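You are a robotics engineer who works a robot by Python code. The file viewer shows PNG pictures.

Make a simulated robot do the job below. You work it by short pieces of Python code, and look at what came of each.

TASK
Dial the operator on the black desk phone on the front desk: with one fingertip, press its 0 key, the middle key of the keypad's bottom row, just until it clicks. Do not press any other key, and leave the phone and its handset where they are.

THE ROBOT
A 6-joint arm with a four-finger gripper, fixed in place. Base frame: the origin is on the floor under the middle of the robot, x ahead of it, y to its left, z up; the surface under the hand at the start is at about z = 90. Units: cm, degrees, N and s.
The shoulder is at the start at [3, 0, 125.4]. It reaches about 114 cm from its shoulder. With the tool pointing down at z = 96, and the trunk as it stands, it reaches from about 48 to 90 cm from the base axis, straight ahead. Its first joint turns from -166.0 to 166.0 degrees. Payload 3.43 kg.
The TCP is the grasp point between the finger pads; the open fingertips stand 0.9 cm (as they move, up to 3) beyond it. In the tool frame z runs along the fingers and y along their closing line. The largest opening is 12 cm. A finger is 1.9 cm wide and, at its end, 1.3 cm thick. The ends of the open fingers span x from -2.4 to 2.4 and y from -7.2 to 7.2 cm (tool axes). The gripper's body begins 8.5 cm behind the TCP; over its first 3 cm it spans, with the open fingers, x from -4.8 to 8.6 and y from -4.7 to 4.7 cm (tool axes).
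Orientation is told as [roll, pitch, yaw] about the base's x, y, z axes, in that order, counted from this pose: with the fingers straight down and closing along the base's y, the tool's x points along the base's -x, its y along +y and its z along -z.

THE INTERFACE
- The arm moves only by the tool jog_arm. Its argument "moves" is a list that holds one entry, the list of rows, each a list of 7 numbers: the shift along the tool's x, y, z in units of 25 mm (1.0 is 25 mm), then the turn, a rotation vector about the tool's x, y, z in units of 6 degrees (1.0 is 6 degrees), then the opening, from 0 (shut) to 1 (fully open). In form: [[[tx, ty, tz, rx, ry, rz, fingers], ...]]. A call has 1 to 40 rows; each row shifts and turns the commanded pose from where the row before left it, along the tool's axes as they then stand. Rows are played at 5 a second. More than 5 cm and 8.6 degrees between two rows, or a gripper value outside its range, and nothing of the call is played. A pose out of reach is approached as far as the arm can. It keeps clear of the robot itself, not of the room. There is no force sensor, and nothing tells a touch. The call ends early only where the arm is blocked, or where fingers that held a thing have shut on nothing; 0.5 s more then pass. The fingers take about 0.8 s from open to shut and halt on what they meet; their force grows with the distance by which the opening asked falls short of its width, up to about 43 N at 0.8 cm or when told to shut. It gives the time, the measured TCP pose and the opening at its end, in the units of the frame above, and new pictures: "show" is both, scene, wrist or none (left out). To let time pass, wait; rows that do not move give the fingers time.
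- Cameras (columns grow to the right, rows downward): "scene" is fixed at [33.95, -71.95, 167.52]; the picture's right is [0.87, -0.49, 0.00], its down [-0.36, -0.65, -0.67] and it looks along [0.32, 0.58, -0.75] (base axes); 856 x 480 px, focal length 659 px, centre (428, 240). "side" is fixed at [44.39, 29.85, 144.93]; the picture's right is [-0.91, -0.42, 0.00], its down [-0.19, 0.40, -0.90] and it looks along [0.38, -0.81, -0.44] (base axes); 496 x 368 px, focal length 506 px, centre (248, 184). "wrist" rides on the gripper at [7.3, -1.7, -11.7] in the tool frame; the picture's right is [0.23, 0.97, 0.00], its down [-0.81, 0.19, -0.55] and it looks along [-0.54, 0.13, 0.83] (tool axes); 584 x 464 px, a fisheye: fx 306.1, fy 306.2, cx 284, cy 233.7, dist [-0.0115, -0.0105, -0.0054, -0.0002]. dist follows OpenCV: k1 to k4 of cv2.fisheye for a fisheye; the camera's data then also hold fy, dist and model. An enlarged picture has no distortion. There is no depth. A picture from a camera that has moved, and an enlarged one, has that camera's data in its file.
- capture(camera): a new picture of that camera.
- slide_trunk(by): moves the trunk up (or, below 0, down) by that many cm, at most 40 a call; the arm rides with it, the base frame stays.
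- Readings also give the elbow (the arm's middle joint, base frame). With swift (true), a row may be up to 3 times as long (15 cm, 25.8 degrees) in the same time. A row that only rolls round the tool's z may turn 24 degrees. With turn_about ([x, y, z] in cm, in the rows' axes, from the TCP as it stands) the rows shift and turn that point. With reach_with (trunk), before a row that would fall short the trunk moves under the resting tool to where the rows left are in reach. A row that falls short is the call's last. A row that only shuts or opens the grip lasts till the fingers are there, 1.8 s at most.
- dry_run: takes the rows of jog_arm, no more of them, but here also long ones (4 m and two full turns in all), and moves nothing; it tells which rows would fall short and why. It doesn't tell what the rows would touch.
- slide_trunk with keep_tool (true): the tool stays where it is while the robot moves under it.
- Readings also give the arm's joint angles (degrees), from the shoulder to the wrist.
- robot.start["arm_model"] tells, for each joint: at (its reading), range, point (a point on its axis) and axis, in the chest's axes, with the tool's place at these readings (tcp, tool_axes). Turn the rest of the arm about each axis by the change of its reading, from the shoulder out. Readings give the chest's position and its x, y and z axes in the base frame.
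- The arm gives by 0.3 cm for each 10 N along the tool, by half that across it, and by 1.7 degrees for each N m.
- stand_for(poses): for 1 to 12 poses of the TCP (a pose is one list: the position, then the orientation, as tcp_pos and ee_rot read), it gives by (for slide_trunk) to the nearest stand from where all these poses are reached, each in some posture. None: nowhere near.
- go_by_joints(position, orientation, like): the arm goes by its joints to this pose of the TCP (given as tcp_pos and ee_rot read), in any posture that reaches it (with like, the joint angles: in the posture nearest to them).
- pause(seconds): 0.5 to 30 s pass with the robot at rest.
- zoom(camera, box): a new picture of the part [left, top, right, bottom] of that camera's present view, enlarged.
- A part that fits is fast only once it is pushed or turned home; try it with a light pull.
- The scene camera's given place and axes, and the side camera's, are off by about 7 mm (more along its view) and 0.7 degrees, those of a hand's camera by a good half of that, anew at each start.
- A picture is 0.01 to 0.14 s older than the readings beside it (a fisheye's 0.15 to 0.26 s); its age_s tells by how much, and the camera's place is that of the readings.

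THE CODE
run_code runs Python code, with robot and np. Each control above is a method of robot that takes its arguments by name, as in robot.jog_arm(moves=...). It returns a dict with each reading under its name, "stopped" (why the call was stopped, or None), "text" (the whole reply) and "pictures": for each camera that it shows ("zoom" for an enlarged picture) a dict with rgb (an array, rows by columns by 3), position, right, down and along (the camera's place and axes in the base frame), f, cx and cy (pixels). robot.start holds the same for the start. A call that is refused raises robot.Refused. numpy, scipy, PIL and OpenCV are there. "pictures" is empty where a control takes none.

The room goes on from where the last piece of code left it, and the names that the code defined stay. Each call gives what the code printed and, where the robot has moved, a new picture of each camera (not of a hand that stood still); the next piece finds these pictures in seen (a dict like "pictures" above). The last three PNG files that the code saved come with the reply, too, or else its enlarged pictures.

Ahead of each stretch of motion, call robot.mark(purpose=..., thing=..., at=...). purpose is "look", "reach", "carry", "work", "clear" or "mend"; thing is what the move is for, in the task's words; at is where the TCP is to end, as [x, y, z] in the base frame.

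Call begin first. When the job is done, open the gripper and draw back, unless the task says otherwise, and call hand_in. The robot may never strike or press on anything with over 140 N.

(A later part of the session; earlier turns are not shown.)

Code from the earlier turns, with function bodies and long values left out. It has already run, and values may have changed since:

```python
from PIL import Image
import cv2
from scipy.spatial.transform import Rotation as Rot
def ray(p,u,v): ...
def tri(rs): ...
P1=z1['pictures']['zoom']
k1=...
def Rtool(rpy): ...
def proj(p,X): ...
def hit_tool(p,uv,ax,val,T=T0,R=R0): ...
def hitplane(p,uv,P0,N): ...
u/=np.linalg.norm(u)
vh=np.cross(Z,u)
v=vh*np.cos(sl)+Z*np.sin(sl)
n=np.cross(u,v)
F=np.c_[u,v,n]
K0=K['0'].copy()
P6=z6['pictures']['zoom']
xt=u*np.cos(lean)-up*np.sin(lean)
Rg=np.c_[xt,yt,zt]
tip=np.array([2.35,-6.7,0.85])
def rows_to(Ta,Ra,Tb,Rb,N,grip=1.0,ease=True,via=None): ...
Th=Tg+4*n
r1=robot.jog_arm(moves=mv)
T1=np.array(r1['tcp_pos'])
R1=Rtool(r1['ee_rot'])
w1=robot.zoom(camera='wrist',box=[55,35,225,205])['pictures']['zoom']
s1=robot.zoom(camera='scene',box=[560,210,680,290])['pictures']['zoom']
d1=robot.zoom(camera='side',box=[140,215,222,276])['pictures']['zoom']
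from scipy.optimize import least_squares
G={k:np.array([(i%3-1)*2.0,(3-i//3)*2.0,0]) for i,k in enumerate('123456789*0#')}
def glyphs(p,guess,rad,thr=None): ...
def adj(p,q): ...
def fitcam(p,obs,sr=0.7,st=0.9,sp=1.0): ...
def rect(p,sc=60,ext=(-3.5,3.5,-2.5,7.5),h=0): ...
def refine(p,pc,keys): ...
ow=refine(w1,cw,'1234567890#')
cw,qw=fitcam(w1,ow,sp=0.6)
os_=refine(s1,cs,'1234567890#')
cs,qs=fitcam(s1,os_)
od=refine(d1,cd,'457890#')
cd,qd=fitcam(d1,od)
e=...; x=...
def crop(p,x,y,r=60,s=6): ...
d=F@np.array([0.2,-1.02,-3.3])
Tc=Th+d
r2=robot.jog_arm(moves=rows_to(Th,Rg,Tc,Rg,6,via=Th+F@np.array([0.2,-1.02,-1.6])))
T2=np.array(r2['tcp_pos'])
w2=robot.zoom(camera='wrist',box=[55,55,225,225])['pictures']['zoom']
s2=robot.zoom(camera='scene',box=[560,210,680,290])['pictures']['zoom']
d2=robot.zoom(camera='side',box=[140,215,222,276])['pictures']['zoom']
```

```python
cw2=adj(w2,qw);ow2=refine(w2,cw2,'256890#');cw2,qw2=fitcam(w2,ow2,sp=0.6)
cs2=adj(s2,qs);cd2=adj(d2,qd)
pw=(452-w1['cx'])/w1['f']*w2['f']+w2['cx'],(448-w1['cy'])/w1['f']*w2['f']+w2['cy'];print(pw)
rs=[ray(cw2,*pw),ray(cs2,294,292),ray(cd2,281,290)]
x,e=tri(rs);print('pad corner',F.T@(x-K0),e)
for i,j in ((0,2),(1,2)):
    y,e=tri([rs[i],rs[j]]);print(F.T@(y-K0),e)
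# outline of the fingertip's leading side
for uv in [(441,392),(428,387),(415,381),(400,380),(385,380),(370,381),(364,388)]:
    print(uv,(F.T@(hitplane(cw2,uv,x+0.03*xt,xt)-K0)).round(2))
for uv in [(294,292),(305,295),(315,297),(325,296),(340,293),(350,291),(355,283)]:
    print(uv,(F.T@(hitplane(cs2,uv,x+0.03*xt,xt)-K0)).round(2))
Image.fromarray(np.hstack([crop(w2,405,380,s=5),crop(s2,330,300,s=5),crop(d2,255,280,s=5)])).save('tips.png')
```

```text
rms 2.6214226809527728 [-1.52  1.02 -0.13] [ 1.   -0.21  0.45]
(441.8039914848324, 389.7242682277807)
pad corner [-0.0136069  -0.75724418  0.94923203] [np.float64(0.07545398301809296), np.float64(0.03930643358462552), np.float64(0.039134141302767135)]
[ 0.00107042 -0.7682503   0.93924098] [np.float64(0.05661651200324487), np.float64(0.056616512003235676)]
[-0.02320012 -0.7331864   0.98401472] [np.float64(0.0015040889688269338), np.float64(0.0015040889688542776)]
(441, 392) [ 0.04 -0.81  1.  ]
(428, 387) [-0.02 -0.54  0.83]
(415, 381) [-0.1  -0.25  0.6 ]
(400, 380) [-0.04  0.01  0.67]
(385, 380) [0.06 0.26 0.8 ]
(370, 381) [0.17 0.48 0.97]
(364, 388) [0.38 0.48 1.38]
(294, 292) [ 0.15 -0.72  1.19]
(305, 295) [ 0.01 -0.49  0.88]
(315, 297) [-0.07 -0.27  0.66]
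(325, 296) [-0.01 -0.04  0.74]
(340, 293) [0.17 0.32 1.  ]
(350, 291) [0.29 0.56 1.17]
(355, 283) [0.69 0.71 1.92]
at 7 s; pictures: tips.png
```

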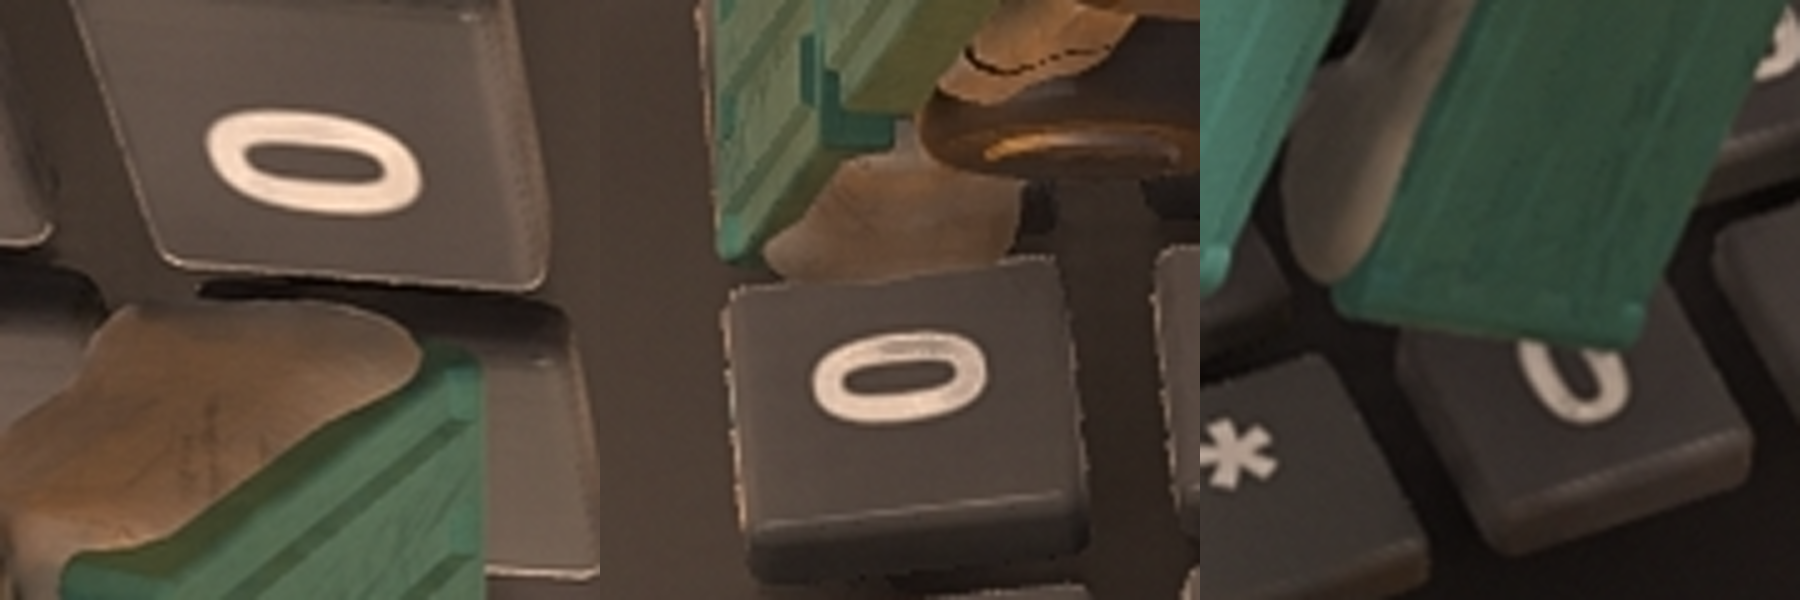

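```python
Tp=Tc+F@np.array([0.15,0.13,-1.0])
robot.mark(purpose='work',thing='0 key of the black desk phone',at=[float(x) for x in Tp])
r3=robot.jog_arm(moves=rows_to(Tc,Rg,Tp,Rg,5,via=Tc+F@np.array([0.15,0.13,-0.4])))
print(r3['text']);T3=np.array(r3['tcp_pos']);print(F.T@(T3-T2))
w3=robot.zoom(camera='wrist',box=[55,55,225,225])['pictures']['zoom']
s3=robot.zoom(camera='scene',box=[560,210,680,290])['pictures']['zoom']
d3=robot.zoom(camera='side',box=[140,215,222,276])['pictures']['zoom']
```

```text
t: 8.7
tcp_pos: [79.64, -25.71, 95.11]
ee_rot: [-4.7, -27.9, 57.4]
finger_gap: 12.01
joint angles: [26.5, 65.6, 0.0, 131.9, 27.4, 82.3, -84.8]
elbow: [36.71, -17.02, 142.58]
joints allow a turn about the tool's z of: [250.0, -80.0]
trunk travel left (down, up): [-24.1, 29.9]
chest position: [0.46, -0.14, 125.3]
chest axes: [[1.0, 0.0001, -0.0038], [-0.0001, 1.0, 0.0009], [0.0038, -0.0009, 1.0]]
[ 0.18125085 -0.00486607 -1.20715552]
at 9 s; pictures: scene, wrist, side, 025_zoom.png, 026_zoom.png, 027_zoom.png
```

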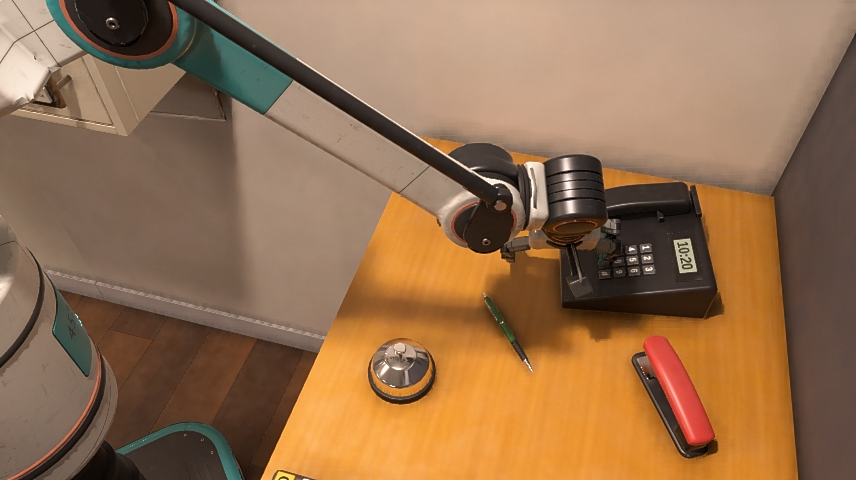

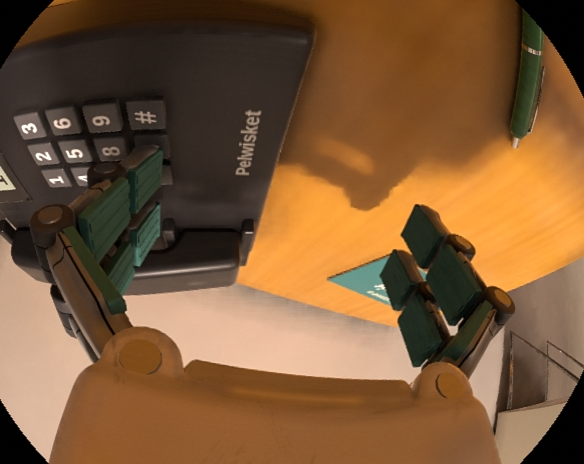

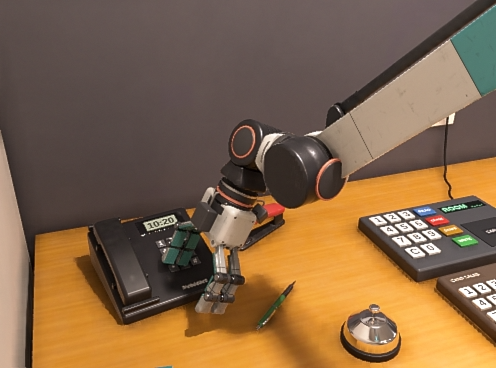

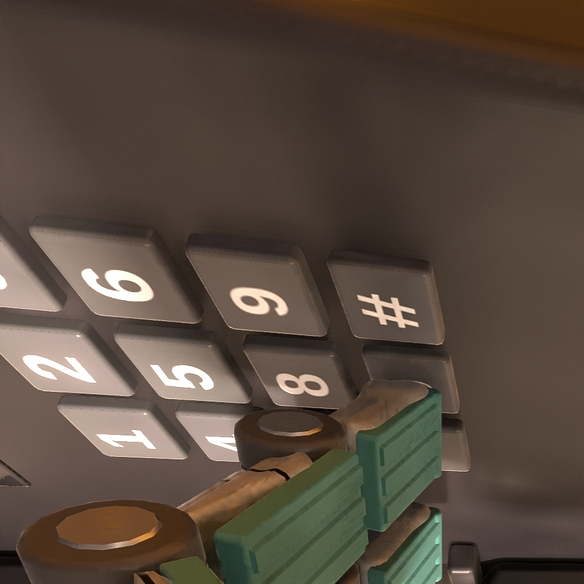

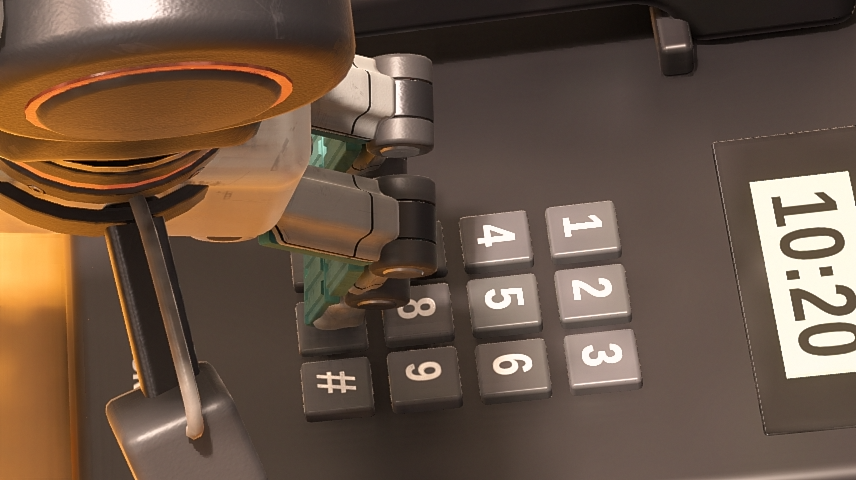

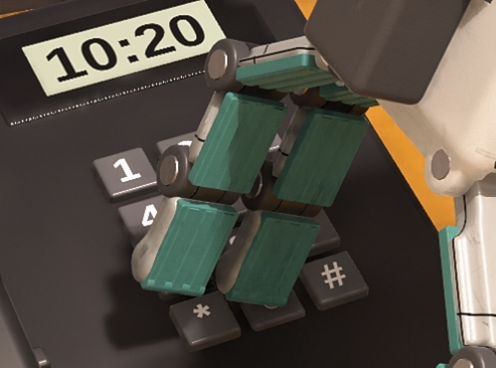

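```python
def br(a,g=1.8): return np.clip(a.astype(float)*g,0,255).astype(np.uint8)
Image.fromarray(np.vstack([np.hstack([br(crop(p,335,325,s=5)) for p in (s2,s3)]),np.hstack([br(crop(p,255,300,s=5)) for p in (d2,d3)])])).save('cmp.png')
print('px per cm down',proj(cs2,K0-n)-proj(cs2,K0),proj(cd2,K0-n)-proj(cd2,K0))
x,e=tri([ray(cs2,305,325),ray(cd2,286,306)]);print(F.T@(x-K0),e)
def prof_s(p):
    c=adj(p,qs);hs=np.arange(0.3,-0.7,-0.02);vs=np.linspace(-.5,.5,30)
    X=np.array([[K0+F@[0.77,a,h] for a in vs] for h in hs]);U=proj(c,X.reshape(-1,3)).astype(np.float32)
    return hs,cv2.remap(p['rgb'].astype(np.float32).mean(2),U[:,0].reshape(len(hs),-1),U[:,1].reshape(len(hs),-1),cv2.INTER_CUBIC).mean(1)
def prof_d(p):
    c=adj(p,qd);hs=np.arange(0.3,-0.7,-0.02);vs=np.linspace(-.5,.5,30)
    X=np.array([[K0+F@[a,-0.77,h] for a in vs] for h in hs]);U=proj(c,X.reshape(-1,3)).astype(np.float32)
    return hs,cv2.remap(p['rgb'].astype(np.float32).mean(2),U[:,0].reshape(len(hs),-1),U[:,1].reshape(len(hs),-1),cv2.INTER_CUBIC).mean(1)
np.set_printoptions(suppress=True,linewidth=200)
print(np.c_[prof_s(s2)[0],prof_s(s2)[1],prof_s(s3)[1],prof_d(d2)[1],prof_d(d3)[1]].round(2))
```

```text
px per cm down [[ 4.09205459 26.39851787]] [[-1.95684566 22.69651257]]
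[ 0.24307063 -0.5987589   0.03320006] [np.float64(0.012522788648831084), np.float64(0.012522788648840181)]
[[ 0.3  69.57 45.31 49.45 34.72]
 [ 0.28 69.52 45.38 49.56 34.53]
 [ 0.26 69.42 45.59 49.75 34.83]
 [ 0.24 69.31 45.97 50.04 35.25]
 [ 0.22 69.33 46.54 50.49 35.61]
 [ 0.2  69.41 47.28 50.96 35.9 ]
 [ 0.18 69.45 47.89 51.16 36.21]
 [ 0.16 69.52 47.94 50.85 36.51]
 [ 0.14 69.53 47.45 50.39 36.83]
 [ 0.12 69.52 46.99 50.69 37.21]
 [ 0.1  69.7  47.03 52.44 37.74]
 [ 0.08 69.79 47.43 55.93 38.36]
 [ 0.06 69.6  47.68 61.16 38.97]
 [ 0.04 69.   47.74 66.22 39.45]
 [ 0.02 68.17 48.08 68.53 39.75]
 [-0.   73.16 48.72 67.75 39.83]
 [-0.02 85.24 49.16 65.45 39.74]
 [-0.04 89.94 49.34 62.71 39.76]
 [-0.06 79.21 49.55 59.55 40.35]
 [-0.08 65.66 49.82 56.24 41.81]
 [-0.1  59.82 50.18 53.47 44.35]
 [-0.12 58.37 50.6  50.96 48.01]
 [-0.14 56.2  50.93 48.28 51.54]
 [-0.16 52.41 51.08 45.3  53.55]
 [-0.18 47.49 52.54 42.56 53.79]
 [-0.2  42.36 57.3  40.77 53.09]
 [-0.22 38.32 62.42 39.91 51.92]
 [-0.24 36.59 62.05 39.67 50.11]
 [-0.26 36.19 56.66 39.74 47.96]
 [-0.28 35.97 52.37 39.88 45.86]
 [-0.3  35.42 50.84 39.85 43.77]
 [-0.32 34.83 49.67 39.72 41.66]
 [-0.34 34.29 47.28 39.74 39.78]
 [-0.36 33.77 43.97 40.07 38.64]
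 [-0.38 33.3  39.78 40.54 38.41]
 [-0.4  32.99 35.67 40.81 38.62]
 [-0.42 32.77 33.42 40.12 38.19]
 [-0.44 32.68 33.34 37.27 35.75]
 [-0.46 32.96 34.24 31.81 30.71]
 [-0.48 32.6  34.1  25.19 24.41]
 [-0.5  30.69 31.88 20.18 19.46]
 [-0.52 28.76 29.34 17.93 17.15]
 [-0.54 28.55 28.65 17.71 16.95]
 [-0.56 29.02 29.28 18.27 17.55]
 [-0.58 29.08 30.02 19.02 18.12]
 [-0.6  28.99 30.76 19.53 18.35]
 [-0.62 28.64 31.5  19.54 18.37]
 [-0.64 27.79 31.98 19.34 18.47]
 [-0.66 26.26 31.49 19.29 18.58]
 [-0.68 29.43 33.93 19.47 18.58]]
at 9 s; pictures: cmp.png
```

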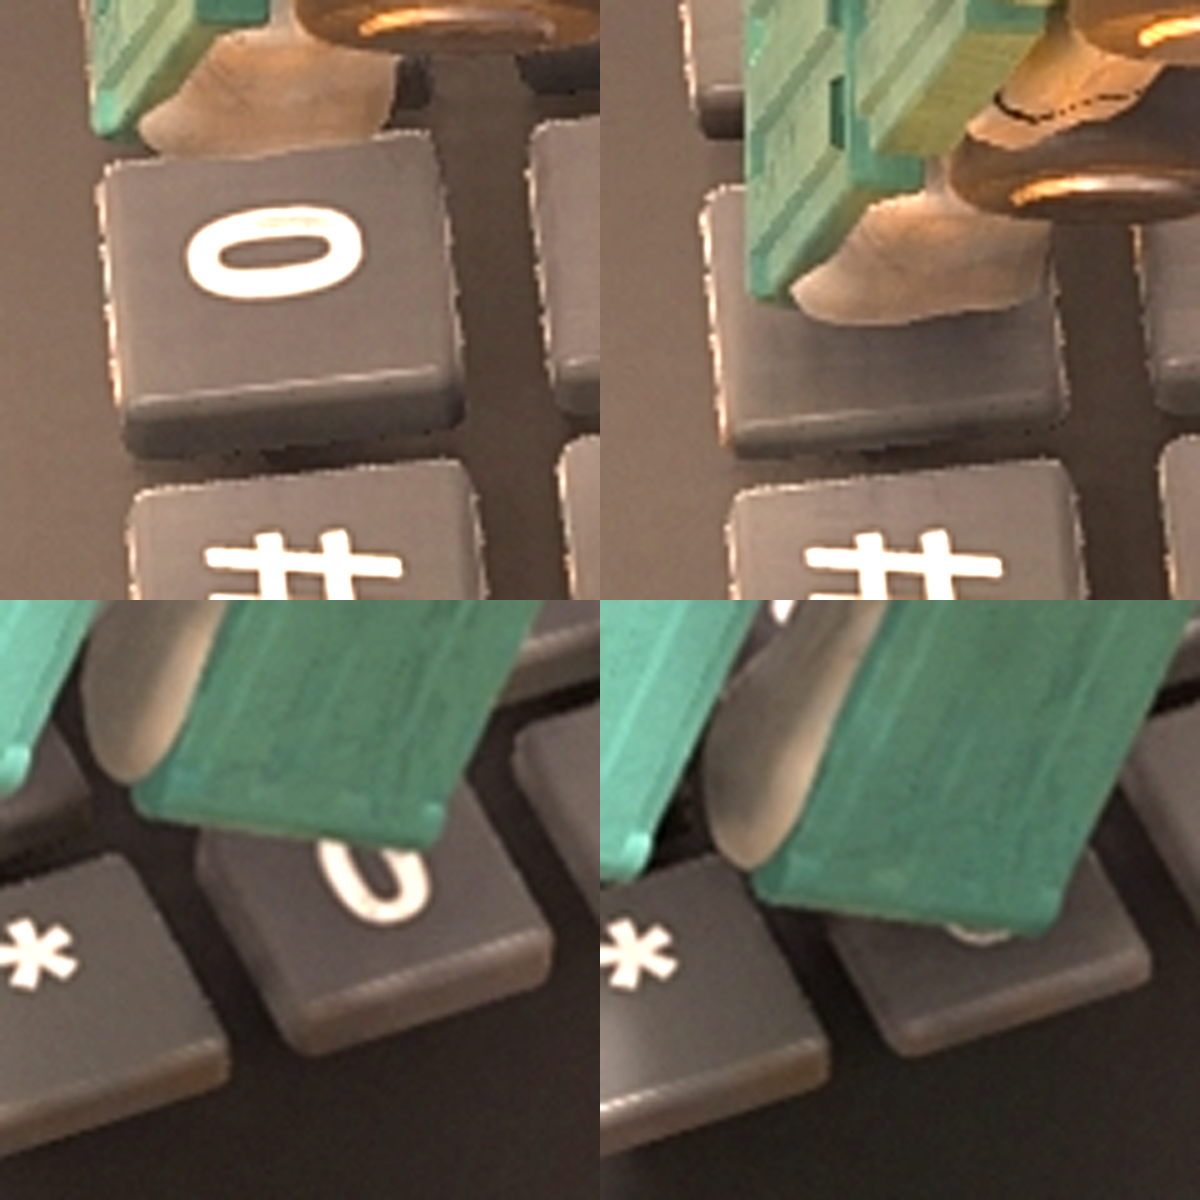

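```python
Tq=Tp-0.15*n
robot.mark(purpose='work',thing='0 key of the black desk phone',at=[float(x) for x in Tq])
r4=robot.jog_arm(moves=rows_to(Tp,Rg,Tq,Rg,2))
print(r4['text']);T4=np.array(r4['tcp_pos']);print(F.T@(T4-T3))
s4=robot.zoom(camera='scene',box=[560,210,680,290])['pictures']['zoom']
d4=robot.zoom(camera='side',box=[140,215,222,276])['pictures']['zoom']
Image.fromarray(np.vstack([np.hstack([br(crop(p,335,325,s=4)) for p in (s2,s3,s4)]),np.hstack([br(crop(p,255,300,s=4)) for p in (d2,d3,d4)])])).save('cmp.png')
Image.fromarray(d4['rgb']).save('d4.png')
print(np.c_[prof_s(s2)[0],prof_s(s3)[1],prof_s(s4)[1],prof_d(d3)[1],prof_d(d4)[1]].round(2)[18:42])
```

```text
t: 9.1
tcp_pos: [79.66, -25.79, 95.09]
ee_rot: [-4.9, -27.9, 57.4]
finger_gap: 12.01
joint angles: [26.4, 65.6, 0.0, 132.0, 27.3, 82.1, -84.7]
elbow: [36.71, -17.02, 142.58]
joints allow a turn about the tool's z of: [250.0, -80.0]
trunk travel left (down, up): [-24.1, 29.9]
chest position: [0.44, -0.15, 125.31]
chest axes: [[1.0, -0.0001, -0.0035], [0.0001, 1.0, 0.0009], [0.0035, -0.0009, 1.0]]
[ 0.05410667  0.05411454 -0.03666176]
[[-0.06 49.55 48.61 40.35 39.97]
 [-0.08 49.82 48.99 41.81 40.61]
 [-0.1  50.18 49.46 44.35 42.34]
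 [-0.12 50.6  49.91 48.01 45.64]
 [-0.14 50.93 50.18 51.54 50.33]
 [-0.16 51.08 50.24 53.55 54.82]
 [-0.18 52.54 50.72 53.79 57.2 ]
 [-0.2  57.3  54.55 53.09 57.28]
 [-0.22 62.42 62.69 51.92 56.27]
 [-0.24 62.05 67.11 50.11 54.72]
 [-0.26 56.66 61.94 47.96 52.51]
 [-0.28 52.37 54.03 45.86 49.95]
 [-0.3  50.84 50.68 43.77 47.48]
 [-0.32 49.67 49.76 41.66 45.16]
 [-0.34 47.28 48.02 39.78 43.09]
 [-0.36 43.97 45.23 38.64 41.65]
 [-0.38 39.78 41.66 38.41 40.88]
 [-0.4  35.67 37.56 38.62 40.55]
 [-0.42 33.42 34.15 38.19 39.75]
 [-0.44 33.34 32.88 35.75 37.06]
 [-0.46 34.24 33.87 30.71 31.7 ]
 [-0.48 34.1  34.7  24.41 24.92]
 [-0.5  31.88 32.67 19.46 19.48]
 [-0.52 29.34 29.4  17.15 16.81]]
at 9 s; pictures: scene, wrist, side, cmp.png, d4.png
```

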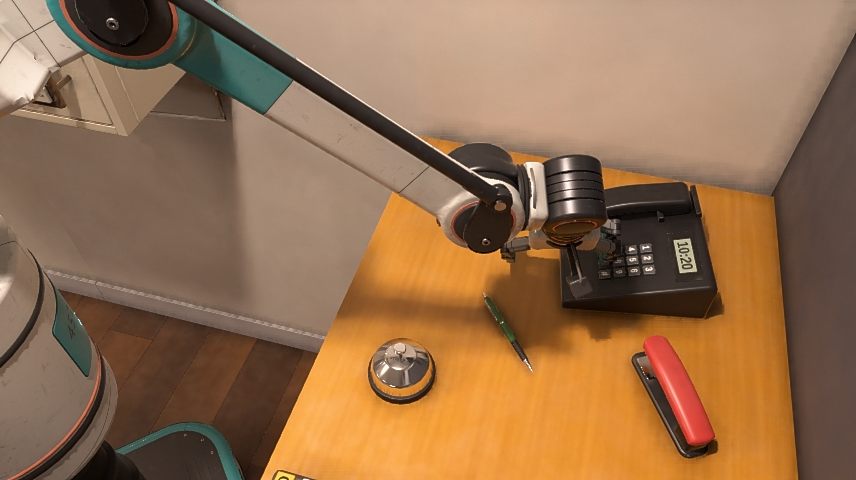

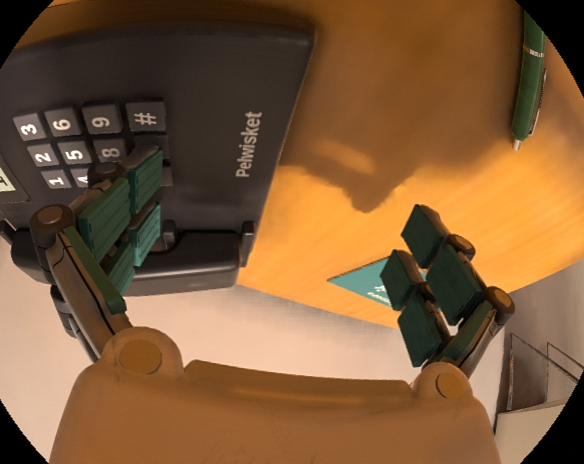

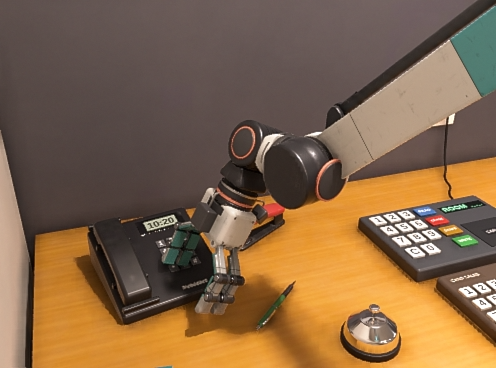

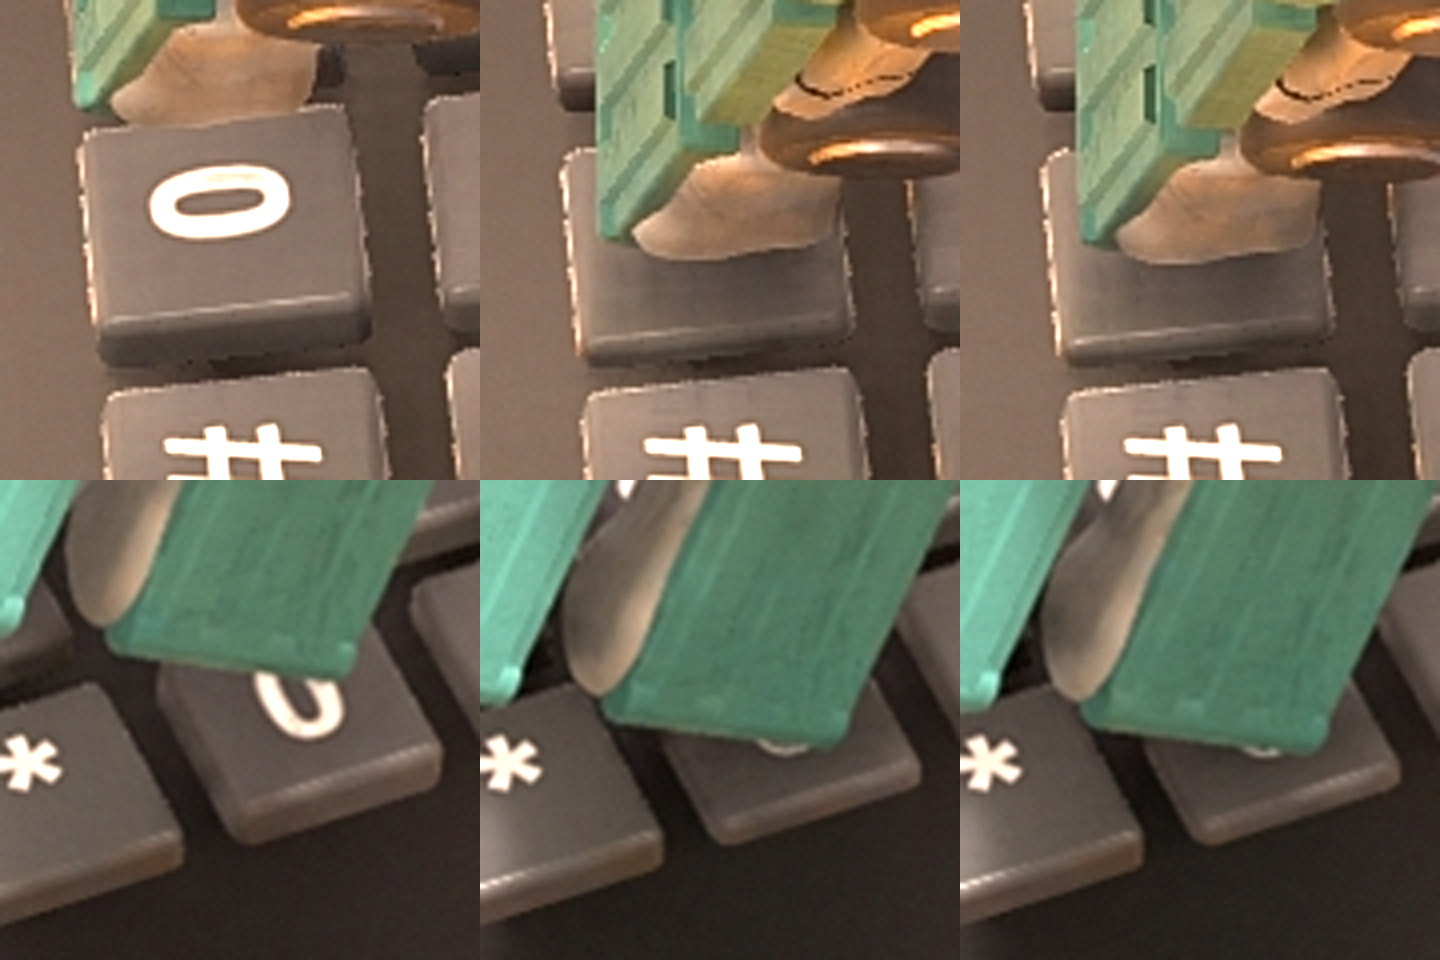

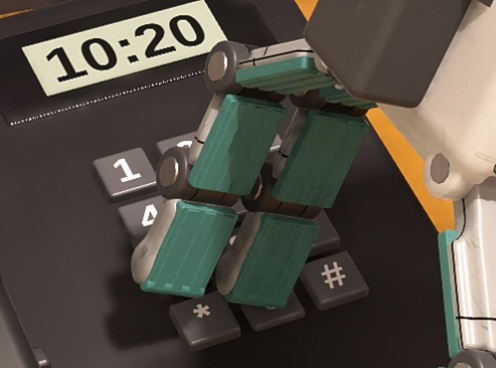

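```python
def shift(a,b,x,y,r=12):
    A=a['rgb'].astype(np.float32).mean(2);B=b['rgb'].astype(np.float32).mean(2)
    t=cv2.resize(A[y-r:y+r,x-r:x+r],None,fx=8,fy=8,interpolation=cv2.INTER_CUBIC);w=cv2.resize(B[y-r-6:y+r+6,x-r-6:x+r+6],None,fx=8,fy=8,interpolation=cv2.INTER_CUBIC)
    m=cv2.matchTemplate(w,t,cv2.TM_CCOEFF_NORMED);_,c,_,l=cv2.minMaxLoc(m);return np.array(l)/8-6,round(c,2)
print('*',shift(d2,d4,202,313),'#',shift(d2,d4,333,274),'8',shift(s2,s4,424,309,9),'9',shift(s2,s4,424,373))
Te=Tq+14*n-4*vh+np.array([0,0,2.])
robot.mark(purpose='clear',thing='black desk phone',at=[float(x) for x in Te])
r5=robot.jog_arm(moves=rows_to(Tq,Rg,Te,Rg,9,via=Tq+8*n))
print(r5['text'])
s5=robot.zoom(camera='scene',box=[570,220,690,300])['pictures']['zoom']
s6=robot.zoom(camera='scene',box=[520,160,760,340])['pictures']['zoom']
for k,(x,y) in k1.items(): print(k,shift(P1,s5,x,y,22))
print('handset',shift(P6,s6,240,105,20),shift(P6,s6,548,66,20))
```

```text
* (array([0., 0.]), 0.99) # (array([0., 0.]), 1.0) 8 (array([0., 0.]), 0.96) 9 (array([0., 0.]), 1.0)
t: 11.2
tcp_pos: [73.26, -21.32, 110.73]
ee_rot: [-4.6, -27.9, 57.3]
finger_gap: 11.96
joint angles: [25.5, 43.0, 0.0, 127.7, 27.2, 81.9, -83.6]
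elbow: [28.82, -12.26, 155.95]
joints allow a turn about the tool's z of: [250.0, -80.0]
trunk travel left (down, up): [-24.1, 29.9]
chest position: [0.45, -0.12, 125.41]
chest axes: [[1.0, 0.0, -0.0033], [0.0, 1.0, 0.0007], [0.0033, -0.0007, 1.0]]
1 (array([0., 0.]), 1.0)
2 (array([0., 0.]), 1.0)
3 (array([0., 0.]), 1.0)
4 (array([0., 0.]), 1.0)
5 (array([0., 0.]), 1.0)
6 (array([0., 0.]), 1.0)
7 (array([0., 0.]), 0.98)
8 (array([0.125, 0.   ]), 0.98)
9 (array([0., 0.]), 0.98)
* (array([ 0.   , -0.125]), 0.94)
0 (array([0., 0.]), 0.97)
# (array([0.125, 0.   ]), 0.97)
handset (array([0., 0.]), 1.0) (array([0., 0.]), 1.0)
at 11 s; pictures: scene, wrist, side, 034_zoom.png, 035_zoom.png
```

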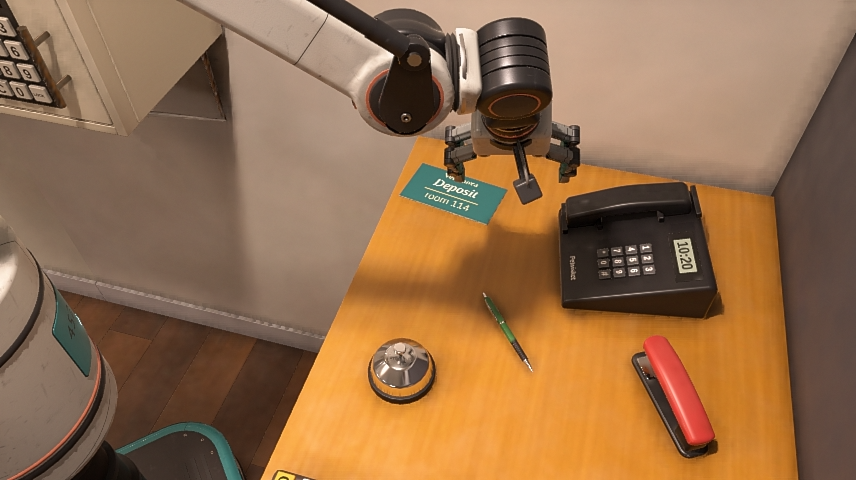

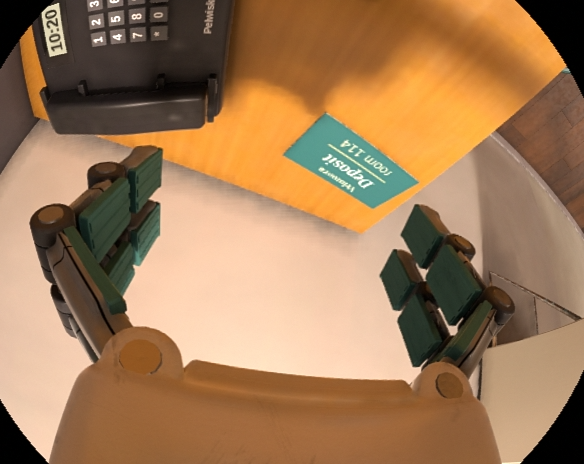

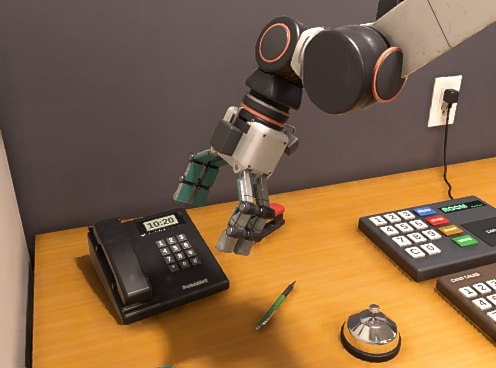

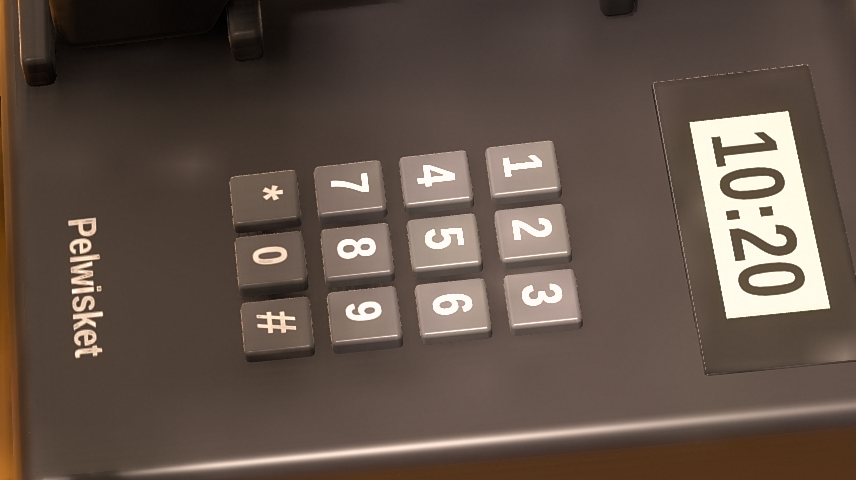

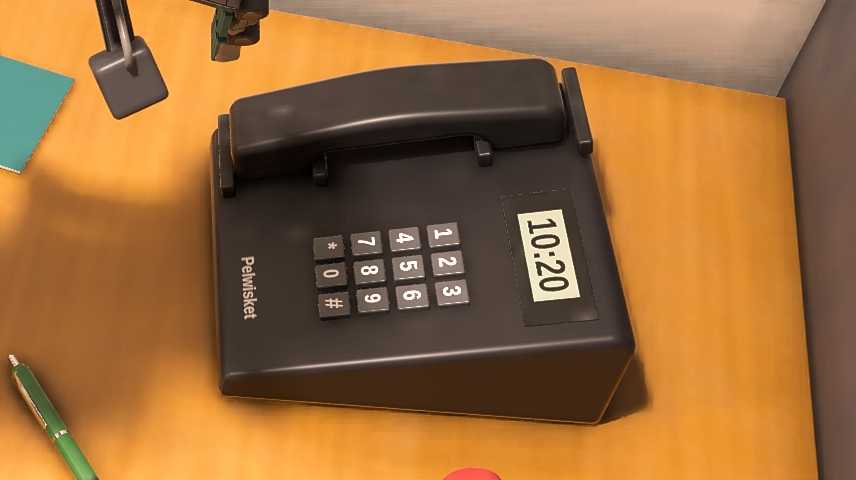

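Request:
hand_in()

```text
Handed in.
```

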